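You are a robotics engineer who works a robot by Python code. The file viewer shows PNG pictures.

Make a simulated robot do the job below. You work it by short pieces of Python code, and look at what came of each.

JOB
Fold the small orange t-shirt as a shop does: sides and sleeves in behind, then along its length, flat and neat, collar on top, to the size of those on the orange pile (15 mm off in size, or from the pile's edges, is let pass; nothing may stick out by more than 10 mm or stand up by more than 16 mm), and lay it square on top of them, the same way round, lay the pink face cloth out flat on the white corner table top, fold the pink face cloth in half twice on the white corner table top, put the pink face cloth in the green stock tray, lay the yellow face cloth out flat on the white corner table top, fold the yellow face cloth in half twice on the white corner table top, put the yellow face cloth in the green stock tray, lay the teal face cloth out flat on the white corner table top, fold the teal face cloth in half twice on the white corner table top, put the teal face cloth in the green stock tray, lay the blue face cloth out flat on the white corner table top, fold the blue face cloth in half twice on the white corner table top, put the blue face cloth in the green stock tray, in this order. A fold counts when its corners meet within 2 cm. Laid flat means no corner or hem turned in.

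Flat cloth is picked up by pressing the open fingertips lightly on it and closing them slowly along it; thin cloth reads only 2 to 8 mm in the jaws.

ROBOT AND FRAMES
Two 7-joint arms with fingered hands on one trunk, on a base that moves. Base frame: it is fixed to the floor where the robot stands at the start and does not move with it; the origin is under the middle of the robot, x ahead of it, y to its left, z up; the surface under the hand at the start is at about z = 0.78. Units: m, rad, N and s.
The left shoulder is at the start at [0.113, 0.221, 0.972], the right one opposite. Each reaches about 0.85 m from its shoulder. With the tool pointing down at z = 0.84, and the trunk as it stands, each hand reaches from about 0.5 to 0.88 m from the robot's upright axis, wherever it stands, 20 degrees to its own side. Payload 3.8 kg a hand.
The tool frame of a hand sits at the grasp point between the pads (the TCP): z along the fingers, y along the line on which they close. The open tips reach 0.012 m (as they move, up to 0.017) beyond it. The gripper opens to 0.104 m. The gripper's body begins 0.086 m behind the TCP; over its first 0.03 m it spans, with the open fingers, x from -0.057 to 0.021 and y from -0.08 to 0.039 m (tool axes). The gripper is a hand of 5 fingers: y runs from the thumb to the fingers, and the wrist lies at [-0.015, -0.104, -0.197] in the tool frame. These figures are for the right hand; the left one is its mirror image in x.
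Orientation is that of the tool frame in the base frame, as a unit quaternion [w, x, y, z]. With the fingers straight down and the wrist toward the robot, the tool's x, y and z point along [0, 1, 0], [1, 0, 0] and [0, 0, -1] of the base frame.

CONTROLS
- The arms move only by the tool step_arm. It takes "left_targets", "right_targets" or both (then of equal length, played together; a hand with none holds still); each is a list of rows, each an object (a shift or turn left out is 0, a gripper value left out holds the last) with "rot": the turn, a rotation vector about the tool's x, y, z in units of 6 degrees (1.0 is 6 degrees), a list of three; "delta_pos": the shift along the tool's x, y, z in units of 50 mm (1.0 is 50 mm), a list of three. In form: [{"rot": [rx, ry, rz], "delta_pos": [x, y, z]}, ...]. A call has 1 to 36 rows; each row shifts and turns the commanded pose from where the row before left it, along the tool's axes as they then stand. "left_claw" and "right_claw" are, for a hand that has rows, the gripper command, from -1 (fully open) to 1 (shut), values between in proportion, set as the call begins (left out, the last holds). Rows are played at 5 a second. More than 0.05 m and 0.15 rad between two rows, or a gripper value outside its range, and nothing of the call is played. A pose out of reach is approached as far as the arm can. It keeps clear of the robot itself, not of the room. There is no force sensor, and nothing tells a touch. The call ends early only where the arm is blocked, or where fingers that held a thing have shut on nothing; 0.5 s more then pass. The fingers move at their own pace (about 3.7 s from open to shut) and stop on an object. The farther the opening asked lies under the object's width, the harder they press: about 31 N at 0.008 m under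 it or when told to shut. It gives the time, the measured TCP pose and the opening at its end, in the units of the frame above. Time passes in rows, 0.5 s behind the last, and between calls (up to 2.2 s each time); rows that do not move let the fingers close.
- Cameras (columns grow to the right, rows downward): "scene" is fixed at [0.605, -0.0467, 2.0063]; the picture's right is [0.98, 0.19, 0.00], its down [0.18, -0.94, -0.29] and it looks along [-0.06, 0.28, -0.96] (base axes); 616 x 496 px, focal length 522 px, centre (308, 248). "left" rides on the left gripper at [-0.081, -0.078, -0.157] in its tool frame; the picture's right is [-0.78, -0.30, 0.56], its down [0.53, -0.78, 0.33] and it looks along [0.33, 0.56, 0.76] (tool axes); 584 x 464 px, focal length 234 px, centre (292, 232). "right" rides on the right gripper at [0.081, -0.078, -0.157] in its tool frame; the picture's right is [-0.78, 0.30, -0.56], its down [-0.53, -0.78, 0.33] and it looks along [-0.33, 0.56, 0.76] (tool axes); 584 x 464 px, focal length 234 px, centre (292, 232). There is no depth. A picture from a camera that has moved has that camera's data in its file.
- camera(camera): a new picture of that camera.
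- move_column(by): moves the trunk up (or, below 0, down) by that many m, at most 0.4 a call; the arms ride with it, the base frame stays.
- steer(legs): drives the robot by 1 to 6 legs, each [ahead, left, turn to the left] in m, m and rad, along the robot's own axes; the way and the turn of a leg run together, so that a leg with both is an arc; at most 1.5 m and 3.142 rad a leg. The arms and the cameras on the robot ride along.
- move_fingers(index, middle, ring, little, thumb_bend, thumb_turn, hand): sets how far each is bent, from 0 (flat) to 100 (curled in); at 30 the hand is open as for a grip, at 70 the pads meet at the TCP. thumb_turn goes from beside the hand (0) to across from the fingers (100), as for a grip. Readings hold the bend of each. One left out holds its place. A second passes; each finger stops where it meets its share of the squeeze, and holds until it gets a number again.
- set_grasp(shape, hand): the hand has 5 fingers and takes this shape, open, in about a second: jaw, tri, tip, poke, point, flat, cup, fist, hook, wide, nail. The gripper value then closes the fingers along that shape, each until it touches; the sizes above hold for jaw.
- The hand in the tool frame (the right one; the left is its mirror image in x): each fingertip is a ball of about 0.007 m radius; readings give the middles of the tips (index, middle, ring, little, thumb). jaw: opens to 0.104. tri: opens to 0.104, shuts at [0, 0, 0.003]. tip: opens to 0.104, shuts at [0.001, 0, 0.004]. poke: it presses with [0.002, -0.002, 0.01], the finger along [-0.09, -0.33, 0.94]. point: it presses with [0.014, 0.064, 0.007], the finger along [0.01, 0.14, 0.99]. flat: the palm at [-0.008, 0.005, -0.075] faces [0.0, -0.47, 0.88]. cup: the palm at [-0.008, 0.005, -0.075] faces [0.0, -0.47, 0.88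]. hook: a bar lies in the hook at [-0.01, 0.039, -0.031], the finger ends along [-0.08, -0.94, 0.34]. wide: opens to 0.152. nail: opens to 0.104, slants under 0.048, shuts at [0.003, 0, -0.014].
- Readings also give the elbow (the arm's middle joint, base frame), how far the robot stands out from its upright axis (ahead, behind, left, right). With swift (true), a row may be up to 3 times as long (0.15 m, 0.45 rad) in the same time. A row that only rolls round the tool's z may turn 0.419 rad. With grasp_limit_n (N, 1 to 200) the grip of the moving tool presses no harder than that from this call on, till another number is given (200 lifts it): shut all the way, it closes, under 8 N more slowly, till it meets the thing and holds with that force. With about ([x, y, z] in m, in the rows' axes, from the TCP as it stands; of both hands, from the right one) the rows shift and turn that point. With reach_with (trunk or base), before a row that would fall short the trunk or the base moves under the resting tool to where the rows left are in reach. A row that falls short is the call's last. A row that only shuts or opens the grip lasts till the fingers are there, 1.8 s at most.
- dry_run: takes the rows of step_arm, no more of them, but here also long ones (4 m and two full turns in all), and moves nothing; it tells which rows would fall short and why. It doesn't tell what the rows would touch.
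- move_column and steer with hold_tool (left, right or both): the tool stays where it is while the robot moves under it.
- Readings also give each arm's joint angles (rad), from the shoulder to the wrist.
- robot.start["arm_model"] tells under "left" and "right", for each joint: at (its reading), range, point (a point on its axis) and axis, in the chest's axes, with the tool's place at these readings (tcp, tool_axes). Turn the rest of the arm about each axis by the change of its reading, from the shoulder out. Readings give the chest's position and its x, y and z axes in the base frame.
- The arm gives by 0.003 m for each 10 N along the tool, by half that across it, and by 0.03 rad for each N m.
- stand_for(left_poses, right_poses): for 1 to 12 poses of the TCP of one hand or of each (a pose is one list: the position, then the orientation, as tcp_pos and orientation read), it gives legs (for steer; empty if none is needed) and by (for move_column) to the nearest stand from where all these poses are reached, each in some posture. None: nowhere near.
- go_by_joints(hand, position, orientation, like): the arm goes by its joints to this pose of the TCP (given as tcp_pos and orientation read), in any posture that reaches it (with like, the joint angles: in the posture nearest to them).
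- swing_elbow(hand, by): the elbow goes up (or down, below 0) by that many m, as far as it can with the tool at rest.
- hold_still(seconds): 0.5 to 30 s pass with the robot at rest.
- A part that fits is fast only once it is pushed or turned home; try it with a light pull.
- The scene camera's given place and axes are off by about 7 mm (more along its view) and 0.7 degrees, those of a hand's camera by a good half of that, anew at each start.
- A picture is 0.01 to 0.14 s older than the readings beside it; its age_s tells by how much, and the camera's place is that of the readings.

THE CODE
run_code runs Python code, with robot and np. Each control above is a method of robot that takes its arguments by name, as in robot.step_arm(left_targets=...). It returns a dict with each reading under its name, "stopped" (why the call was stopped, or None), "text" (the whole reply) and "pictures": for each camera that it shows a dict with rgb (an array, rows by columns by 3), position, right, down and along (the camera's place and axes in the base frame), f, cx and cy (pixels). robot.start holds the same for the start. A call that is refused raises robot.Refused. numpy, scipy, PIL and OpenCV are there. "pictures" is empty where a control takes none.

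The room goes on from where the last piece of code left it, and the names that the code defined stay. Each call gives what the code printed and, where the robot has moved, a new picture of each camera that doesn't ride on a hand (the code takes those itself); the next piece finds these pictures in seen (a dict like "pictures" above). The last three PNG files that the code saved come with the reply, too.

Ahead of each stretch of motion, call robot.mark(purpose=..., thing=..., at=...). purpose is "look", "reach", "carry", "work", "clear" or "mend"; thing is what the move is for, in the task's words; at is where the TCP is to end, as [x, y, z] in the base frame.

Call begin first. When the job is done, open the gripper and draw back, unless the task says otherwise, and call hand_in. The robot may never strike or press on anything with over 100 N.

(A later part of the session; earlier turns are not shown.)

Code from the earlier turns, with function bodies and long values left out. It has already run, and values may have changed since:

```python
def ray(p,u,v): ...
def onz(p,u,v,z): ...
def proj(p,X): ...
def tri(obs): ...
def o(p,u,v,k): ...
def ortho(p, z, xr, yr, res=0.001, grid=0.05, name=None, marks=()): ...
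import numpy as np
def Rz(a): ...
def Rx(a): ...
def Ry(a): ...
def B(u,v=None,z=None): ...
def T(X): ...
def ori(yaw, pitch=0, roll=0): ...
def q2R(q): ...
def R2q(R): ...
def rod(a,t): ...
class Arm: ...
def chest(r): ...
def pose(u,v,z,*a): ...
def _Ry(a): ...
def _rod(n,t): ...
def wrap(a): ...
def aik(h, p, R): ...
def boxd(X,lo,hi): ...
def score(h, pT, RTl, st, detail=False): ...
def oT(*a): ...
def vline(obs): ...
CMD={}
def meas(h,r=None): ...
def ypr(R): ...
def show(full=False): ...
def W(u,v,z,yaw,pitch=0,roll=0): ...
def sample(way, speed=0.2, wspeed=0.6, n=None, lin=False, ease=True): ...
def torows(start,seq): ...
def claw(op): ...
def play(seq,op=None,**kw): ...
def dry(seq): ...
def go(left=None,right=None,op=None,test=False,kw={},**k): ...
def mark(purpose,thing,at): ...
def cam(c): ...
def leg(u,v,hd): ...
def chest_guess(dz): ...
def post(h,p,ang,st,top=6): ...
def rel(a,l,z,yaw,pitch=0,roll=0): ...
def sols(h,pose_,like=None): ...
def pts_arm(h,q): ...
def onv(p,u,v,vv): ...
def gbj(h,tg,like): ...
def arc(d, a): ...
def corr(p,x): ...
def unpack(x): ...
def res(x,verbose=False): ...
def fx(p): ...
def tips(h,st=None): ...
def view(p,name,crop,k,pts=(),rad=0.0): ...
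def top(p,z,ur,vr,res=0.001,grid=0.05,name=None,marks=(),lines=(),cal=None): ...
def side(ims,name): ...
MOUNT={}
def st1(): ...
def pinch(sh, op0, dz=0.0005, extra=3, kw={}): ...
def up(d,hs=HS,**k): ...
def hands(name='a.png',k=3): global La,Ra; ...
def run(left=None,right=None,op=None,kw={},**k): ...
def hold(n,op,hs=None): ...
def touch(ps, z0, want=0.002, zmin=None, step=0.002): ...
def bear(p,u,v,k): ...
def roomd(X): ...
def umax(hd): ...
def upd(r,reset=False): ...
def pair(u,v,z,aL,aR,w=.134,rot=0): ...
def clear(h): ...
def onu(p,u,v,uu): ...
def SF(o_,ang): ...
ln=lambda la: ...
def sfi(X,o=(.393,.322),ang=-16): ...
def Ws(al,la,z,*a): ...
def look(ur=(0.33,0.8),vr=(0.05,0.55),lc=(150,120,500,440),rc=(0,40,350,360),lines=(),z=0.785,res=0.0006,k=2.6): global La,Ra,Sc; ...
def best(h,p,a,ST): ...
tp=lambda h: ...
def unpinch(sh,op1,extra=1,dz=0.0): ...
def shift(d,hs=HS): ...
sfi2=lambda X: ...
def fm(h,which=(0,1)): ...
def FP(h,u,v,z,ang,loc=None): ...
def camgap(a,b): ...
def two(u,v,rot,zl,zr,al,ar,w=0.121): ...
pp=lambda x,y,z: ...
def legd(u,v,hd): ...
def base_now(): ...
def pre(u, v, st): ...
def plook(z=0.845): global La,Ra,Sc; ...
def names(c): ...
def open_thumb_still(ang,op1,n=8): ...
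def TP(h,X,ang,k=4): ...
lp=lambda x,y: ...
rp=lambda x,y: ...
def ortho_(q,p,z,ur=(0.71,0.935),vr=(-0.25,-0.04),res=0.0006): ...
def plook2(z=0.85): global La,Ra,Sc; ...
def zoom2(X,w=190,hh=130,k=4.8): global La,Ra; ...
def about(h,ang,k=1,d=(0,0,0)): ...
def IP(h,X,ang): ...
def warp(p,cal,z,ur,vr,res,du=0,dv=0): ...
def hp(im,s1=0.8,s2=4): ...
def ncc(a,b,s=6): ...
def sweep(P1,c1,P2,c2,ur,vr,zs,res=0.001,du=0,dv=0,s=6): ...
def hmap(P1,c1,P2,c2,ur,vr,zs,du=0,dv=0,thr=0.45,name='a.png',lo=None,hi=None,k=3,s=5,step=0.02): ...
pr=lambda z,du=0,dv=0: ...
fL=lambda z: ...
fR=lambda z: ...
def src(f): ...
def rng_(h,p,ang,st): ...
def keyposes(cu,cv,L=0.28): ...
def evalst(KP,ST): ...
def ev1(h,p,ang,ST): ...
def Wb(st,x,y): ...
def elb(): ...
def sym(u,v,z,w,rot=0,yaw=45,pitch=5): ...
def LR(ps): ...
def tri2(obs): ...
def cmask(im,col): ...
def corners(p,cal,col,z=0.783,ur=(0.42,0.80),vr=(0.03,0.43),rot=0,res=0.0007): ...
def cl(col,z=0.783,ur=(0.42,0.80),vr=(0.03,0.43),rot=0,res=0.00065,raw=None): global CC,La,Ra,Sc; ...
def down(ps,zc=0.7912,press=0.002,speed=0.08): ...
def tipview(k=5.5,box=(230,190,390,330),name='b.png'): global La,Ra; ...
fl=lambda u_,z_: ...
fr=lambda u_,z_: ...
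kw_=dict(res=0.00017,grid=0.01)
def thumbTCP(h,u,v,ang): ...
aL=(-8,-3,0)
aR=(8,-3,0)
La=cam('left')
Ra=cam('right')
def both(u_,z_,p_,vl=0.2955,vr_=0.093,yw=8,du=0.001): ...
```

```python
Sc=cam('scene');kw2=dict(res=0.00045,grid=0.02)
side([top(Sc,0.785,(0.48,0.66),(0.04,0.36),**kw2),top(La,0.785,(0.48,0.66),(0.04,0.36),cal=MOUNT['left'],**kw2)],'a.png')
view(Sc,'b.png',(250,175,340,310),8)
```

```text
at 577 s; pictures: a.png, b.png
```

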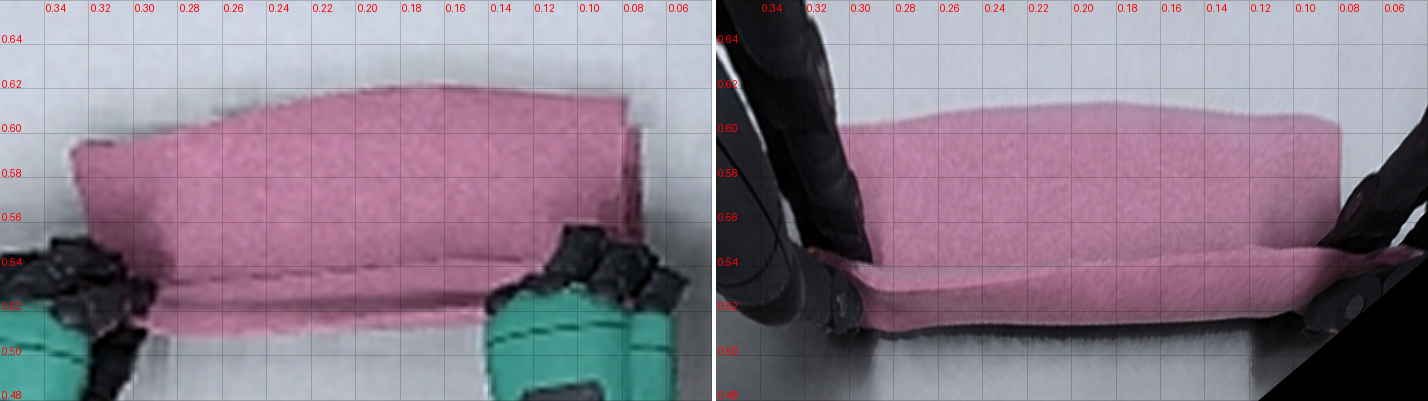

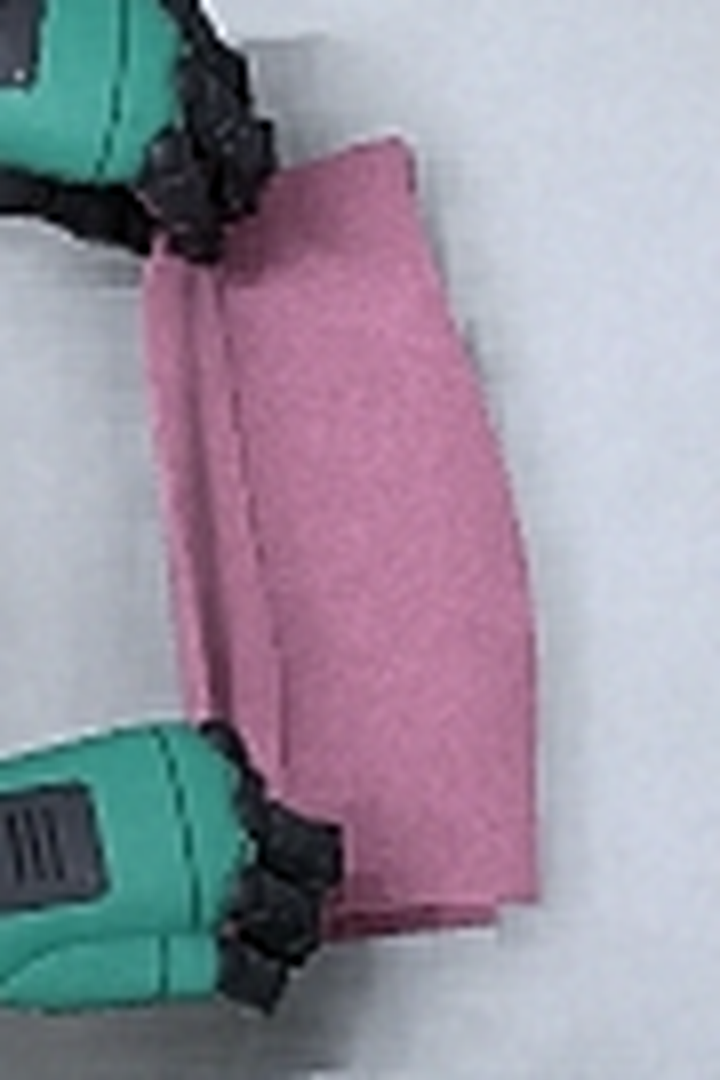

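```python
run(**LR([both(0.56,0.85,14),both(0.62,0.90,8),both(0.68,0.915,8)]),speed=0.14)
tipview(k=2.6,box=(230,130,584,440))
Lc=corr(La,MOUNT['left']);Rc=corr(Ra,MOUNT['right'])
Sc=cam('scene');view(Sc,'a.png',(290,150,380,310),6)
```

```text
at 580 s; pictures: scene, b.png, a.png
```

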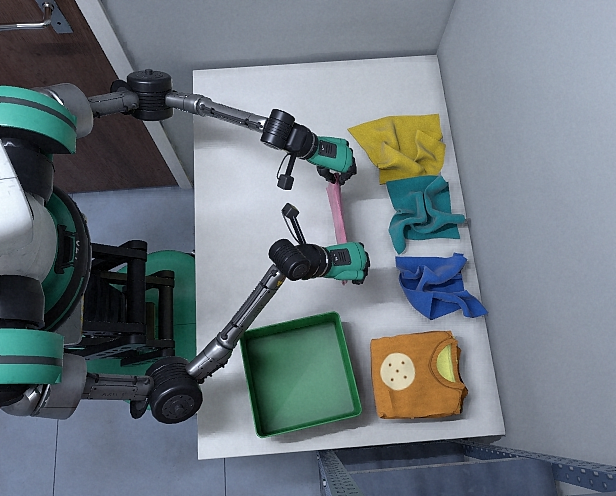

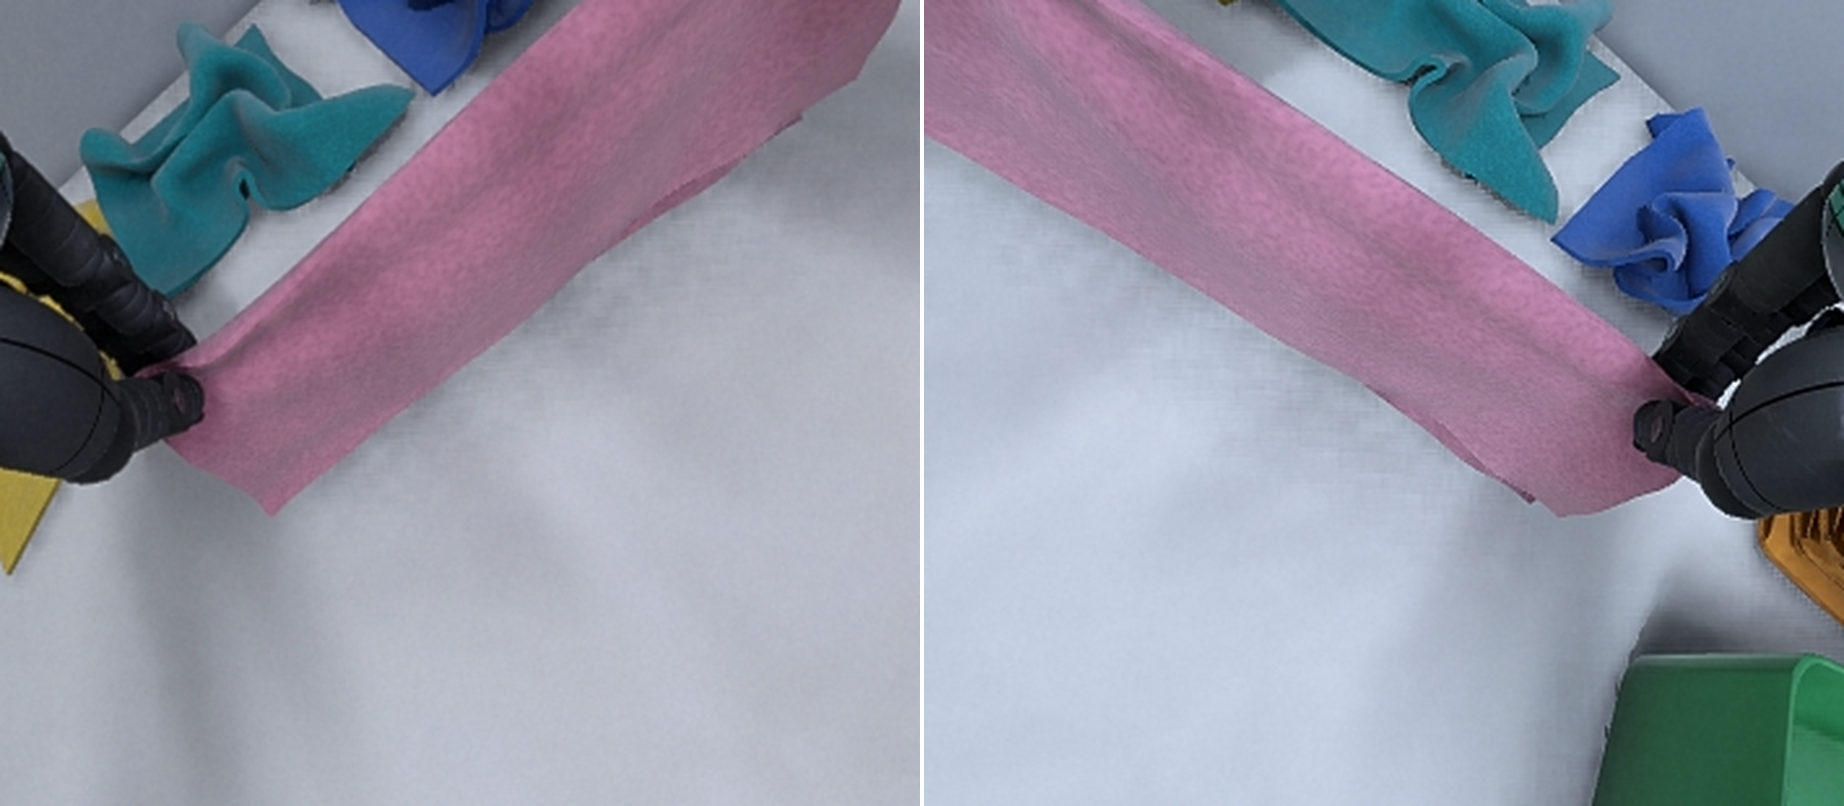

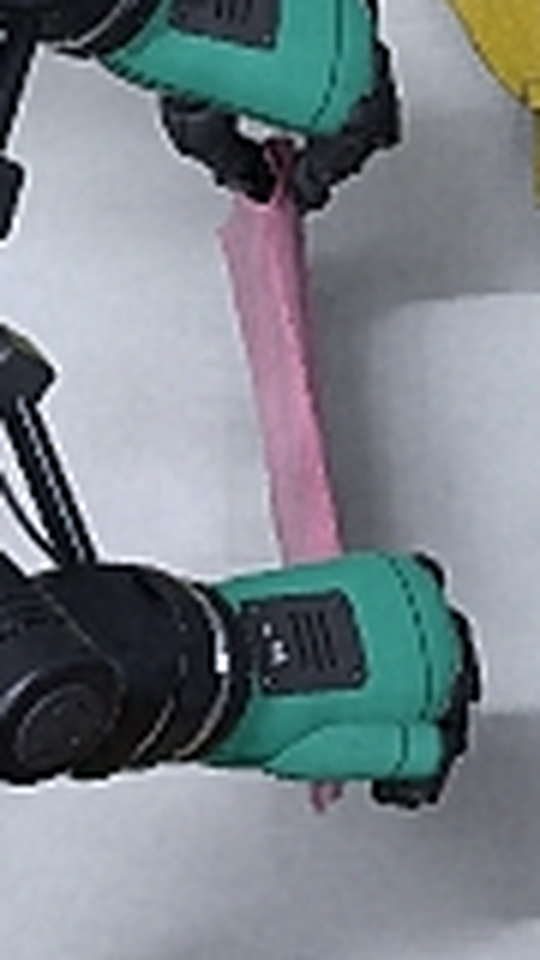

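```python
fL_=lambda x,y:(Lc,230+x/2.6,130+y/2.6);fR_=lambda x,y:(Rc,(x-924)/2.6,130+y/2.6)
print('front',tri2([fL_(858,76),fR_(1562,516)]),'rear',tri2([fL_(802,119),fR_(1531,502)]))
print('left',tri2([fL_(271,516),(fx(Sc),290+221/6,150+234/6)]))
side([view(La,'b.png',(480,110,584,220),8),view(Ra,'b.png',(170,260,280,350),8)],'b.png')
```

```text
front [0.6692471  0.07241375 0.81335466] rear [0.67416288 0.08218453 0.79647202]
left [0.65929002 0.31998035 0.8165542 ]
at 580 s; pictures: b.png
```

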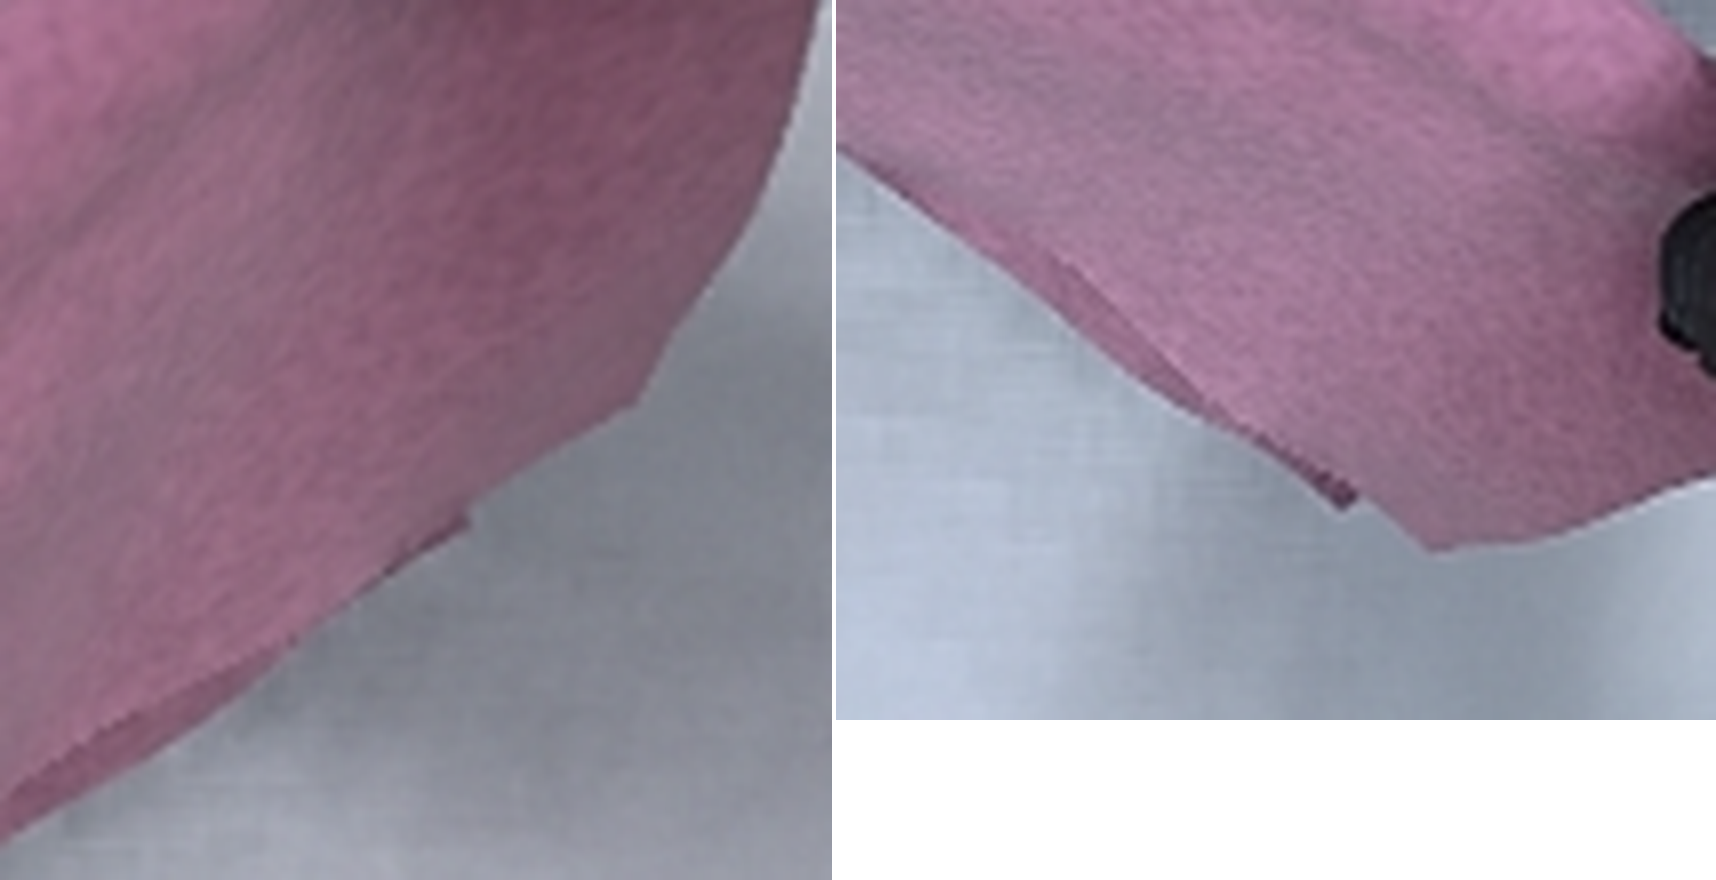

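```python
run(**LR([both(0.58,0.918,4),both(0.515,0.908,0),both(0.525,0.893,0),both(0.56,0.872,-3),both(0.595,0.835,-7),both(0.62,0.804,-10)]),speed=0.13)
st1()
cl('pink',z=0.783,ur=(0.48,0.69),vr=(0.04,0.36),res=0.0005)
side([top(La,0.782,(0.49,0.59),(0.28,0.35),cal=MOUNT['left'],**kw_),top(Sc,0.782,(0.49,0.59),(0.28,0.35),**kw_),top(La,0.782,(0.49,0.59),(0.045,0.115),cal=MOUNT['left'],**kw_),top(Ra,0.782,(0.49,0.59),(0.045,0.115),cal=MOUNT['right'],**kw_)],'b.png')
```

```text
l cz 0.8040 err [ 0.5 -0.7 -1.7] op 0.0 tipz [0.797  0.7966 0.8008] b [68.0, 70.0, 72.0, 72.0, 70.0, 100.0] | r cz 0.8040 err [ 0.7  2.  -2.5] op 0.0 tipz [0.7967 0.7976 0.799 ] b [69.0, 71.0, 72.0, 72.0, 69.0, 100.0]
L nl,nr,fr,fl [[0.518, 0.327], [0.605, 0.074], [0.636, 0.052], [0.631, 0.313]]
R nl,nr,fr,fl [[0.598, 0.304], [0.526, 0.066], [0.631, 0.073], [0.625, 0.327]]
S nl,nr,fr,fl [[0.522, 0.321], [0.517, 0.166], [0.627, 0.153], [0.621, 0.304]]
at 583 s; pictures: scene, a.png, b.png
```

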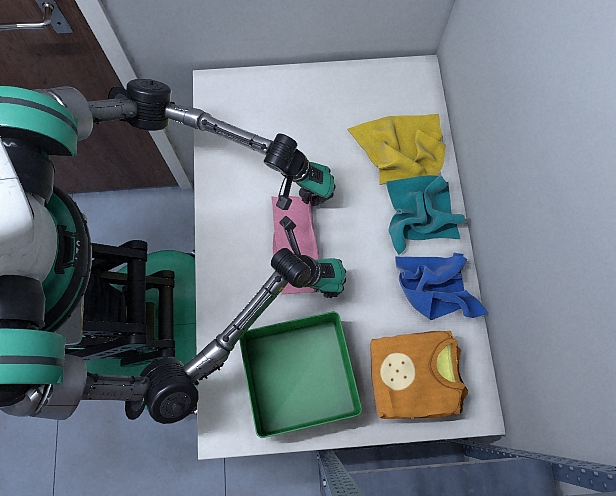

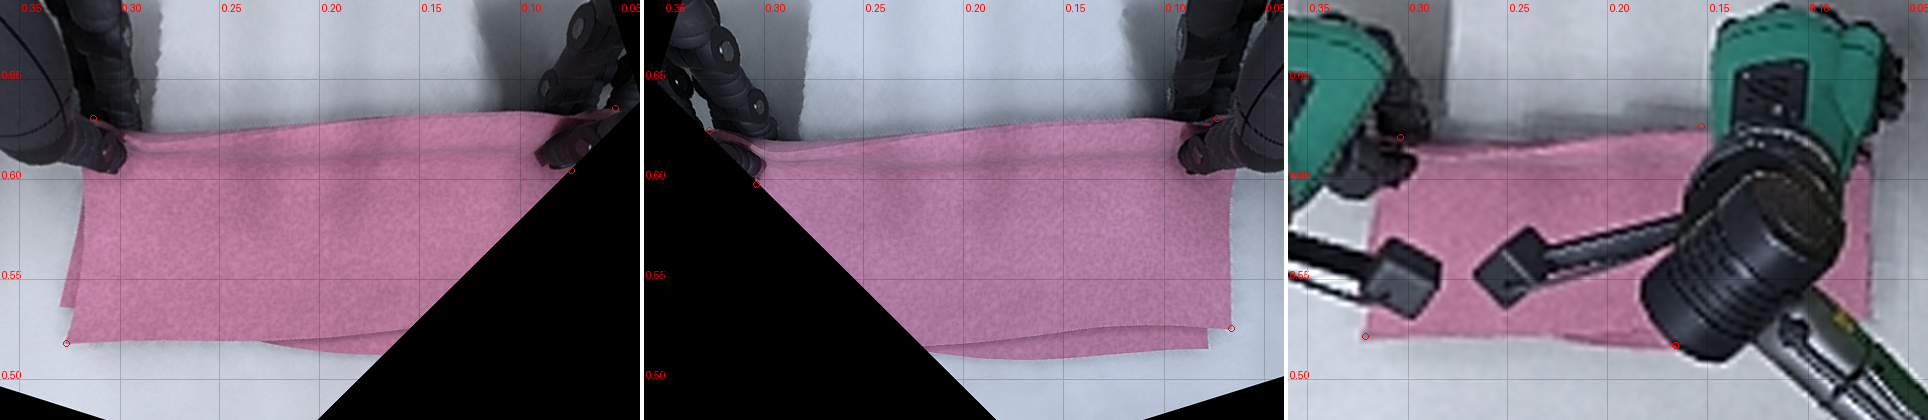

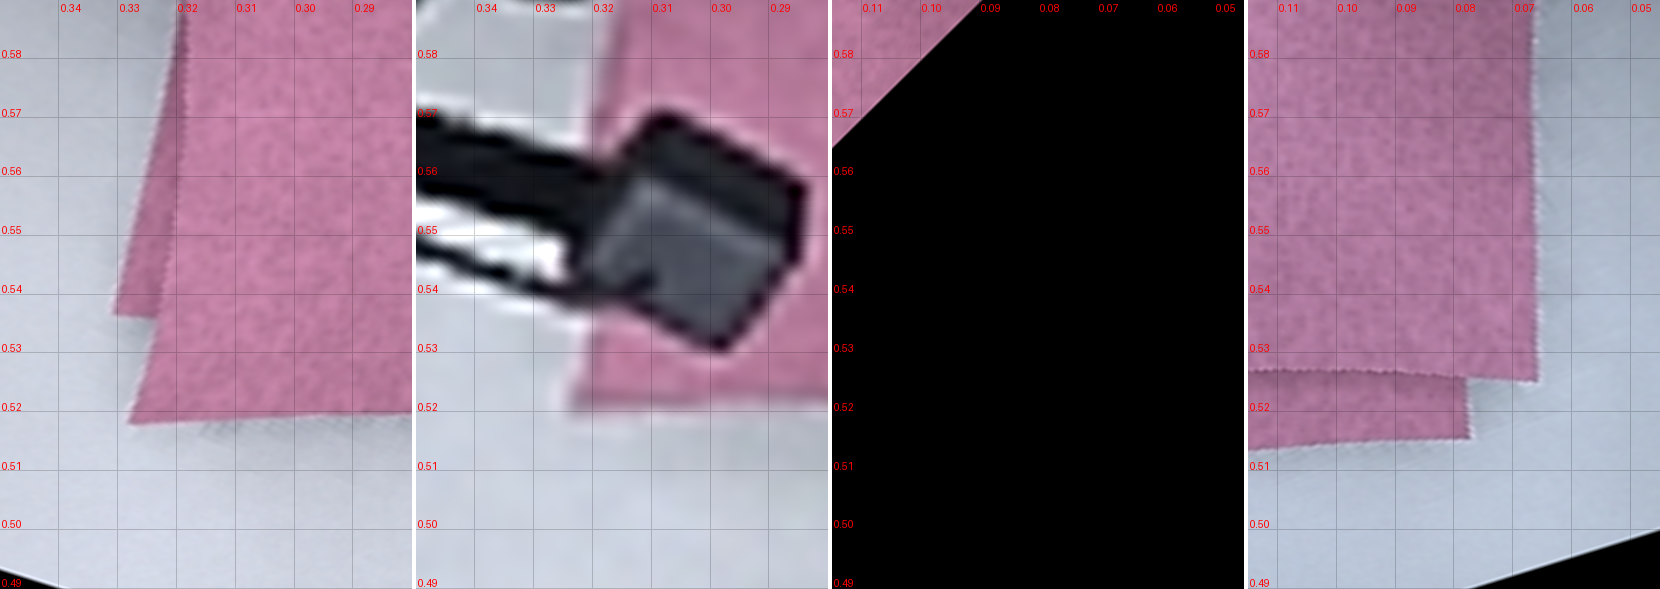

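```python
hold(5,{'left':0.04,'right':0.04})
aL=(-6,4,0)
run(left=[W(0.622,0.296,0.83,-8,-6,0),W(0.58,0.305,0.85,-7,0,0),W(0.55,0.311,0.82,*aL)],right=[W(0.623,0.093,0.83,8,-6,0),W(0.60,0.11,0.87,25,0,0),W(0.57,0.13,0.88,40,5,0)],op={'left':0.068},speed=0.1)
st1();print(tp('left'))
cl('pink',z=0.783,ur=(0.48,0.69),vr=(0.04,0.36),res=0.0005)
side([top(La,0.782,(0.49,0.59),(0.28,0.35),cal=MOUNT['left'],**kw_),top(Ra,0.782,(0.49,0.59),(0.28,0.35),cal=MOUNT['right'],**kw_),top(La,0.782,(0.49,0.59),(0.045,0.115),cal=MOUNT['left'],**kw_),top(Ra,0.782,(0.49,0.59),(0.045,0.115),cal=MOUNT['right'],**kw_)],'b.png')
```

```text
l cz 0.8200 err [ 0.8 -0.4 -2.1] op 0.0679 tipz [0.817  0.8167 0.8124] b [44.0, 44.0, 44.0, 44.0, 44.0, 99.0] | r cz 0.8800 err [ 1.   2.5 -1.7] op 0.0415 tipz [0.8765 0.8762 0.8726] b [54.0, 55.0, 55.0, 55.0, 53.0, 100.0]
[array([0.5910214 , 0.30039605]), array([0.59317033, 0.3168591 ]), array([0.59477971, 0.3332877 ]), array([0.510131  , 0.31479957])]
L nl,nr,fr,fl [[0.523, 0.322], [0.564, 0.065], [0.656, 0.051], [0.654, 0.309]]
R nl,nr,fr,fl [[0.517, 0.324], [0.516, 0.078], [0.647, 0.087], [0.644, 0.325]]
S nl,nr,fr,fl [[0.52, 0.321], [0.516, 0.183], [0.64, 0.187], [0.642, 0.318]]
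at 587 s; pictures: scene, a.png, b.png
```

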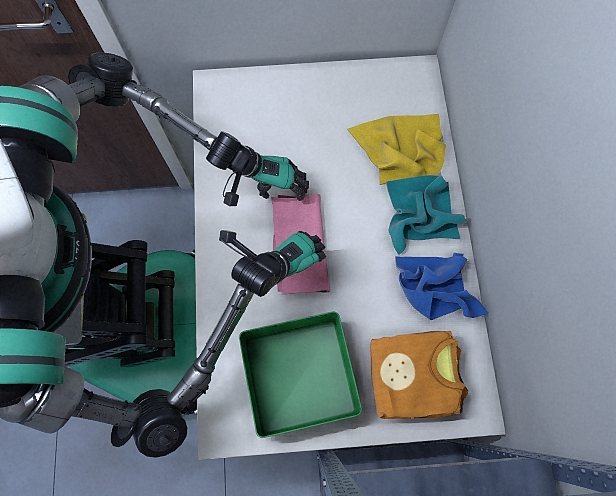

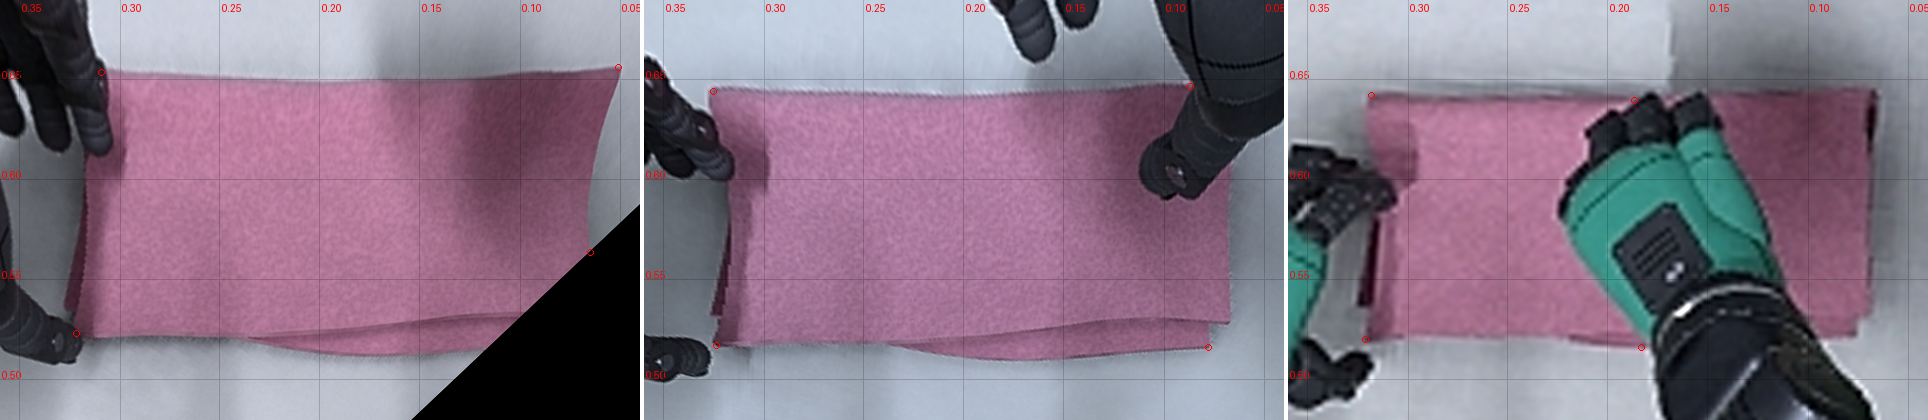

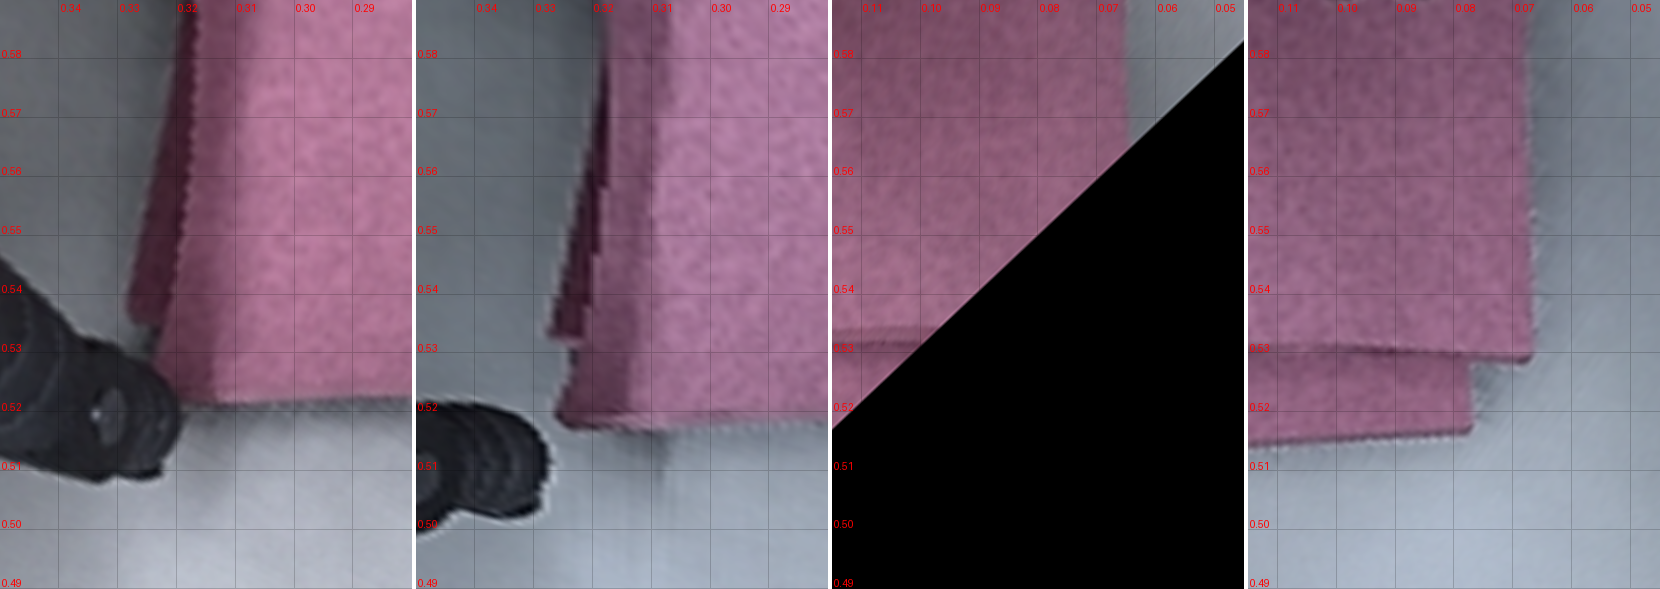

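```python
import inspect
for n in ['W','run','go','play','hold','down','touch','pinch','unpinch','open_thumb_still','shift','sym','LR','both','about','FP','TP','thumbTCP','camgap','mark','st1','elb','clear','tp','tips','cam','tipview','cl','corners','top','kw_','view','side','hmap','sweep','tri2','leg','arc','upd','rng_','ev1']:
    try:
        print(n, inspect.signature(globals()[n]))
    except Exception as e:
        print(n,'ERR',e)
st1()
```

```text
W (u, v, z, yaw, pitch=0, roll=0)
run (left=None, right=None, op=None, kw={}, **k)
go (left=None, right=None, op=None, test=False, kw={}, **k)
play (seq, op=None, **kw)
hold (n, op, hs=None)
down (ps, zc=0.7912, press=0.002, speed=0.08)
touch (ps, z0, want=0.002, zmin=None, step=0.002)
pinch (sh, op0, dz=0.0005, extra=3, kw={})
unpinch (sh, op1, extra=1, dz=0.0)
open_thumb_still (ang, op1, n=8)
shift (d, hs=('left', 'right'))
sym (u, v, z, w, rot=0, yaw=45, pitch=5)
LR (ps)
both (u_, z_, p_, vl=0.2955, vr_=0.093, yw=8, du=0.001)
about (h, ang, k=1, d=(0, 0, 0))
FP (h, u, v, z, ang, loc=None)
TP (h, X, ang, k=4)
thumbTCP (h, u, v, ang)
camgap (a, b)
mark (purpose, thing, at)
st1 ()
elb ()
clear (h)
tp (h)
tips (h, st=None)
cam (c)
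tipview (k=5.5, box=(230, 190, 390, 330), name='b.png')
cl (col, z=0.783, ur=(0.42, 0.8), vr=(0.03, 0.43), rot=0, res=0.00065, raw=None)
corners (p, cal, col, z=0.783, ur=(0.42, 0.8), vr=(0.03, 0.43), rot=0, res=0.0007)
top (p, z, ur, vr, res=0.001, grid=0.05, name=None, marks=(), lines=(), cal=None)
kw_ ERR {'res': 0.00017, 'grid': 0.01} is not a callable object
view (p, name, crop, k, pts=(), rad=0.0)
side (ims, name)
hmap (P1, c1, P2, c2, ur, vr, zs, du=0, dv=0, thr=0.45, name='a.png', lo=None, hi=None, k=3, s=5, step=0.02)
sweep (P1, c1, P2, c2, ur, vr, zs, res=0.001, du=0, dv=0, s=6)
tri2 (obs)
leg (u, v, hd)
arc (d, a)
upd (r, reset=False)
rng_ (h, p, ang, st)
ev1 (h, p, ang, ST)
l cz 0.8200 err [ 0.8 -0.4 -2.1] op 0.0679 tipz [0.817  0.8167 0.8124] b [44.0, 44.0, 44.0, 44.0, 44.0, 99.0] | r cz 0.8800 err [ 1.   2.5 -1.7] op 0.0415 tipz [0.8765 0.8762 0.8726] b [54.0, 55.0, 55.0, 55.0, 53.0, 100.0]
at 587 s; pictures: none, as the robot has not moved
```

```python
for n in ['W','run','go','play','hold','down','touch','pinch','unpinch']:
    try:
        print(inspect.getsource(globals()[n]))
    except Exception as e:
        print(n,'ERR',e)
cl('pink',ur=(0.47,0.70),vr=(0.03,0.37),res=0.00055,raw=(150,120,450,400))
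```

```text
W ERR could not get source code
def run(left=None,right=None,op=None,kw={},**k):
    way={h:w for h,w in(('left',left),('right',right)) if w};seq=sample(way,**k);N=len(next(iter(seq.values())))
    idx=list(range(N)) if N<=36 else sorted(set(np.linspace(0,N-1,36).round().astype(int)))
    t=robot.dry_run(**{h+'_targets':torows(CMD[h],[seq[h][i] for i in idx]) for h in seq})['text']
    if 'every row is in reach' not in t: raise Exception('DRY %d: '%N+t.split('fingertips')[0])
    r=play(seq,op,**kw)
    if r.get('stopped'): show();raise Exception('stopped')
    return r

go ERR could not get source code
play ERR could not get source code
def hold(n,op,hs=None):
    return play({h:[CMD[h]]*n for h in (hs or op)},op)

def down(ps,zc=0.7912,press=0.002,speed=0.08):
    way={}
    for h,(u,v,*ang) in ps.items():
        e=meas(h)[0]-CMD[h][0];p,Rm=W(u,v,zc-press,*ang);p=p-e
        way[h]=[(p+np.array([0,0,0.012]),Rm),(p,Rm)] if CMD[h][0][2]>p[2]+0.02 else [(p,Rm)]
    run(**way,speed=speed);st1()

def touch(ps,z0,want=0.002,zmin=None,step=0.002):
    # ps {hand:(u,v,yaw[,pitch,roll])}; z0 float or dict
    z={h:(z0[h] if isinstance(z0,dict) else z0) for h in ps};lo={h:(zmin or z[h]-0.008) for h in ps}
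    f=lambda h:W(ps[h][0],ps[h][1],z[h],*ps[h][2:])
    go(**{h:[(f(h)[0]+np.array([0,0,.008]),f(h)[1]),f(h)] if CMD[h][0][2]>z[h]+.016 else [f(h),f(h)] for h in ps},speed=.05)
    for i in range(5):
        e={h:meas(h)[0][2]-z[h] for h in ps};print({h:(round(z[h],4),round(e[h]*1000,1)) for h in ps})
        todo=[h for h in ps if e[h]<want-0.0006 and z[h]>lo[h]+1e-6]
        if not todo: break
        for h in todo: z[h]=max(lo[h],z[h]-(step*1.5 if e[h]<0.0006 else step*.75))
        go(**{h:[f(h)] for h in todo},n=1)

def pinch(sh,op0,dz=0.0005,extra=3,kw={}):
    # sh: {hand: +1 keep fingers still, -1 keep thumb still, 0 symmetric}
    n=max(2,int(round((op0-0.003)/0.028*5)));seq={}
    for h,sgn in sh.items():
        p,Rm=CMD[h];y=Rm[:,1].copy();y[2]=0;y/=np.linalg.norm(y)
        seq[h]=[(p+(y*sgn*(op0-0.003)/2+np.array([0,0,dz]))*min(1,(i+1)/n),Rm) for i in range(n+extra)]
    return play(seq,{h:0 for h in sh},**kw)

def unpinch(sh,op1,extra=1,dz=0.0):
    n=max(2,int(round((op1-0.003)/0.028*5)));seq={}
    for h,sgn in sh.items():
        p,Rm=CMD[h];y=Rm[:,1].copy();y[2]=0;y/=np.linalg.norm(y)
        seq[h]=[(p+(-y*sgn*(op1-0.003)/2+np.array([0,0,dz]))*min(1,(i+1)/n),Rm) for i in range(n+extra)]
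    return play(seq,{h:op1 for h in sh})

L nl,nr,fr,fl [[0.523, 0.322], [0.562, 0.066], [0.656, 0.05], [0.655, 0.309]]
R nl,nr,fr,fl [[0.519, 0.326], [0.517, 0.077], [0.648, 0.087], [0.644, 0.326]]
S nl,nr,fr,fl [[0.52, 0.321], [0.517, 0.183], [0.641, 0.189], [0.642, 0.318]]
at 587 s; pictures: a.png, b.png
```

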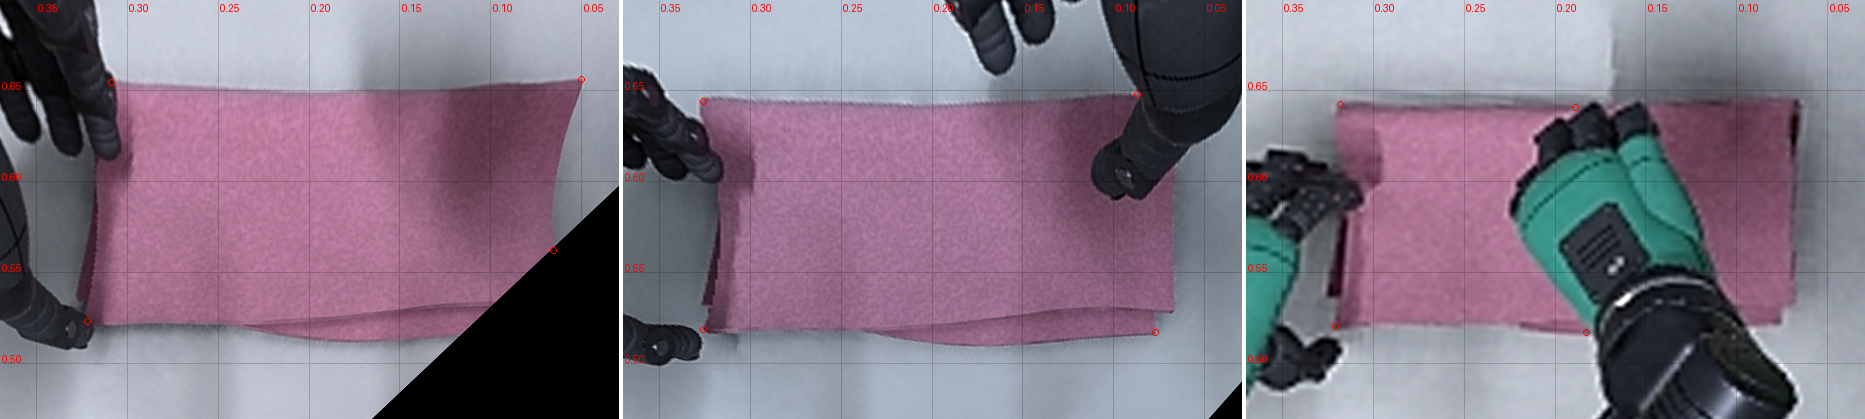

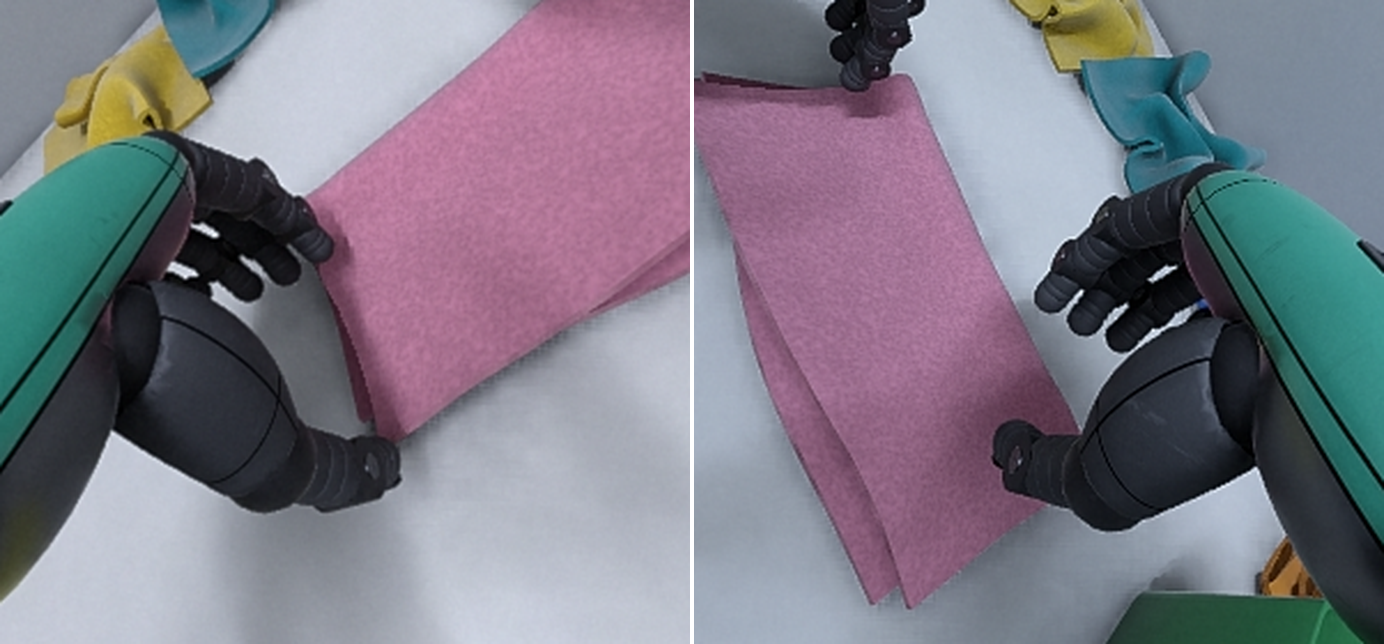

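```python
aL=(-6,4,0)
p=W(0.549,0.311,0.7915,*aL)
mark('work','pink face cloth',p)
e=meas('left')[0]-CMD['left'][0]
run(left=[(p[0]-e+np.array([0,0,0.01]),p[1]),(p[0]-e,p[1])],speed=0.08);st1();print(np.round(tp('left'),3))
cl('pink',ur=(0.49,0.62),vr=(0.25,0.37),res=0.00025,raw=(220,200,380,360))
```

```text
l cz 0.7936 err [ 1.  -0.6 -1.6] op 0.0679 tipz [0.7911 0.7908 0.7865] b [44.0, 44.0, 44.0, 44.0, 44.0, 99.0] | r cz 0.8800 err [ 1.3  2.3 -1.8] op 0.0415 tipz [0.8763 0.876  0.8726] b [54.0, 55.0, 55.0, 55.0, 53.0, 100.0]
[[0.589 0.301]
 [0.591 0.317]
 [0.593 0.334]
 [0.508 0.315]]
L nl,nr,fr,fl [[0.522, 0.324], [0.521, 0.249], [0.62, 0.25], [0.62, 0.3]]
R nl,nr,fr,fl [[0.517, 0.325], [0.519, 0.249], [0.62, 0.25], [0.62, 0.321]]
S nl,nr,fr,fl [[0.519, 0.321], [0.522, 0.249], [0.62, 0.25], [0.62, 0.32]]
at 588 s; pictures: scene, a.png, b.png
```

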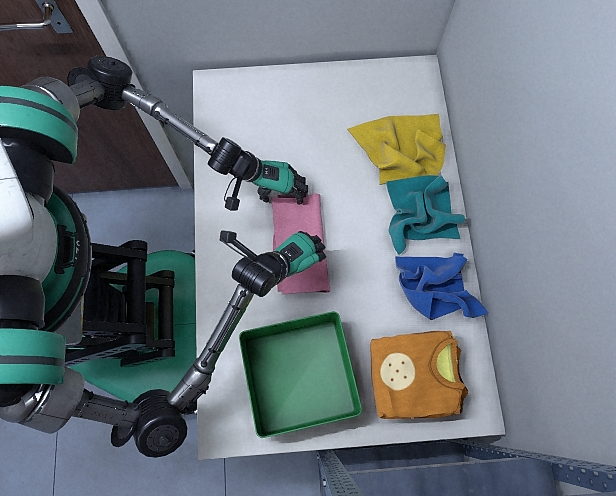

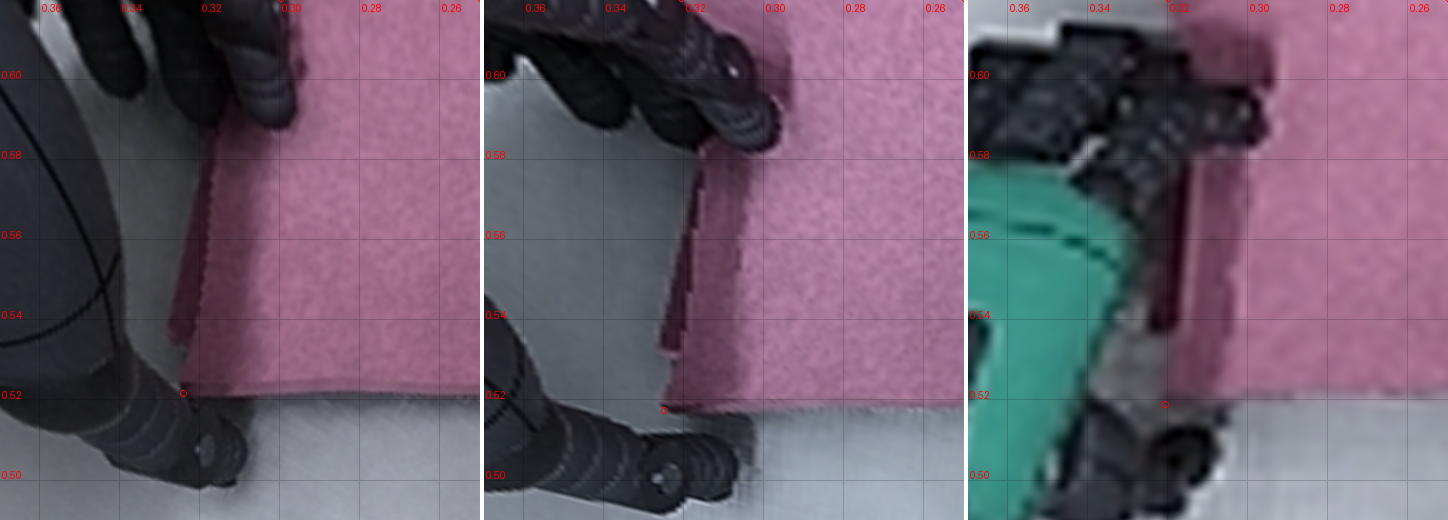

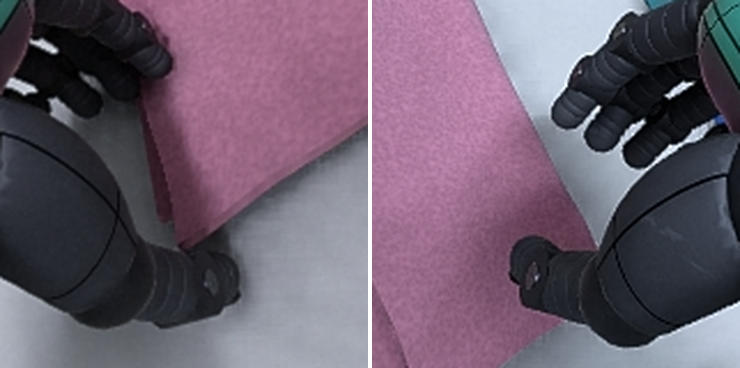

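```python
run(**shift([[0,0,-0.0028]],('left',)),speed=0.04);st1()
upd(robot.move_fingers(hand='left',thumb_bend=57));st1();print(np.round(tp('left'),3))
cl('pink',ur=(0.49,0.62),vr=(0.25,0.37),res=0.00025,raw=(220,200,380,360))
```

```text
l cz 0.7908 err [ 1.1 -0.5  0.2] op 0.0684 tipz [0.7901 0.7898 0.7855] b [44.0, 44.0, 44.0, 44.0, 44.0, 99.0] | r cz 0.8800 err [ 1.   2.3 -1.5] op 0.0415 tipz [0.8766 0.8763 0.8729] b [54.0, 55.0, 55.0, 55.0, 53.0, 100.0]
l cz 0.7908 err [ 0.9 -0.6 -0.4] op 0.0433 tipz [0.7896 0.7893 0.788 ] b [44.0, 44.0, 44.0, 44.0, 55.0, 99.0] | r cz 0.8800 err [ 1.1  2.3 -1.6] op 0.0415 tipz [0.8765 0.8762 0.8728] b [54.0, 55.0, 55.0, 55.0, 53.0, 100.0]
[[0.589 0.301]
 [0.591 0.317]
 [0.593 0.334]
 [0.532 0.309]]
L nl,nr,fr,fl [[0.545, 0.328], [0.523, 0.249], [0.62, 0.25], [0.62, 0.3]]
R nl,nr,fr,fl [[0.542, 0.33], [0.521, 0.249], [0.62, 0.25], [0.62, 0.32]]
S nl,nr,fr,fl [[0.537, 0.322], [0.523, 0.249], [0.62, 0.25], [0.62, 0.319]]
at 590 s; pictures: scene, a.png, b.png
```

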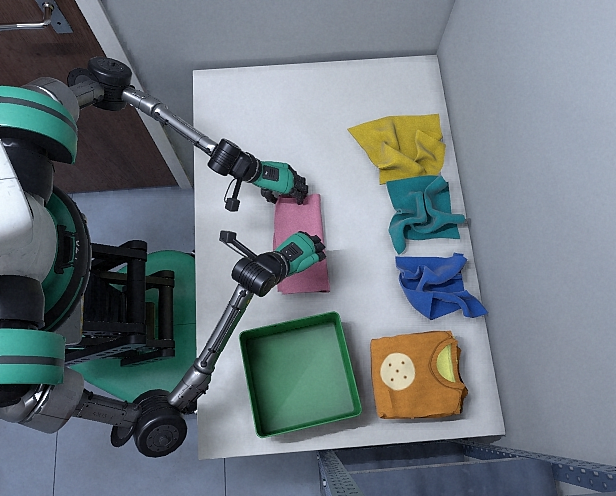

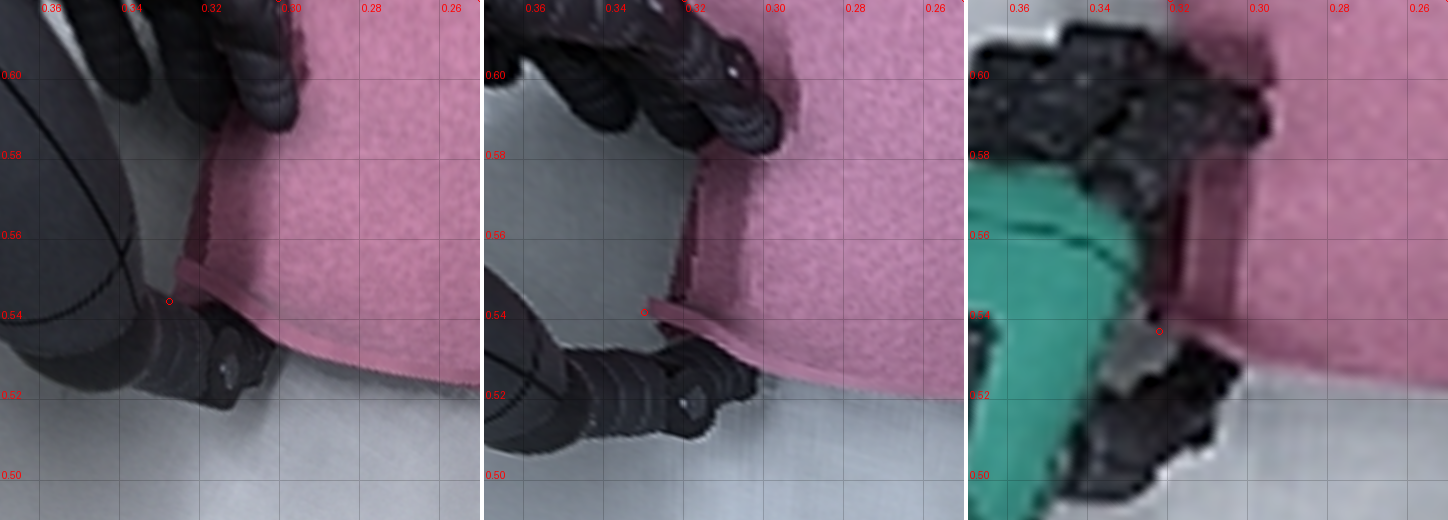

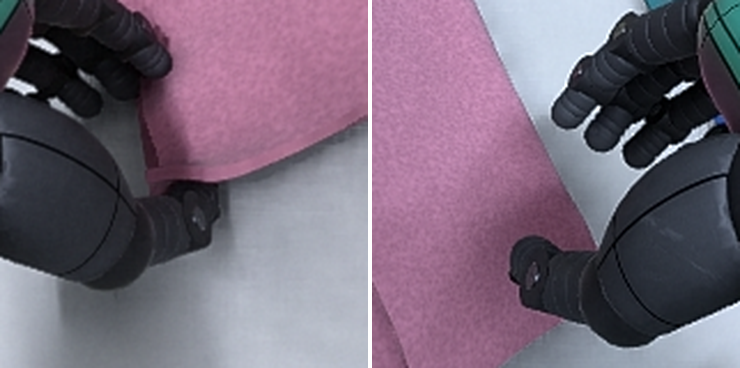

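```python
La=cam('left');Ra=cam('right')
qR=corr(Ra,MOUNT['right']);qL=corr(La,MOUNT['left'])
X=B(np.array([0.54,0.32,0.79]));a=proj(qR,X);b=proj(qL,X);print(a,b)
a=a.astype(int);b=b.astype(int)
side([view(La,'b.png',(b[0]-35,b[1]-35,b[0]+35,b[1]+35),12),view(Ra,'b.png',(a[0]-35,a[1]-35,a[0]+35,a[1]+35),12)],'b.png')
print(T(La['position']),T(Ra['position']))
```

```text
[147.9408422  152.61261086] [288.8532654 284.5001471]
[0.45288663 0.23916981 0.9419    ] [0.44864698 0.13781664 1.0272    ]
at 590 s; pictures: b.png
```

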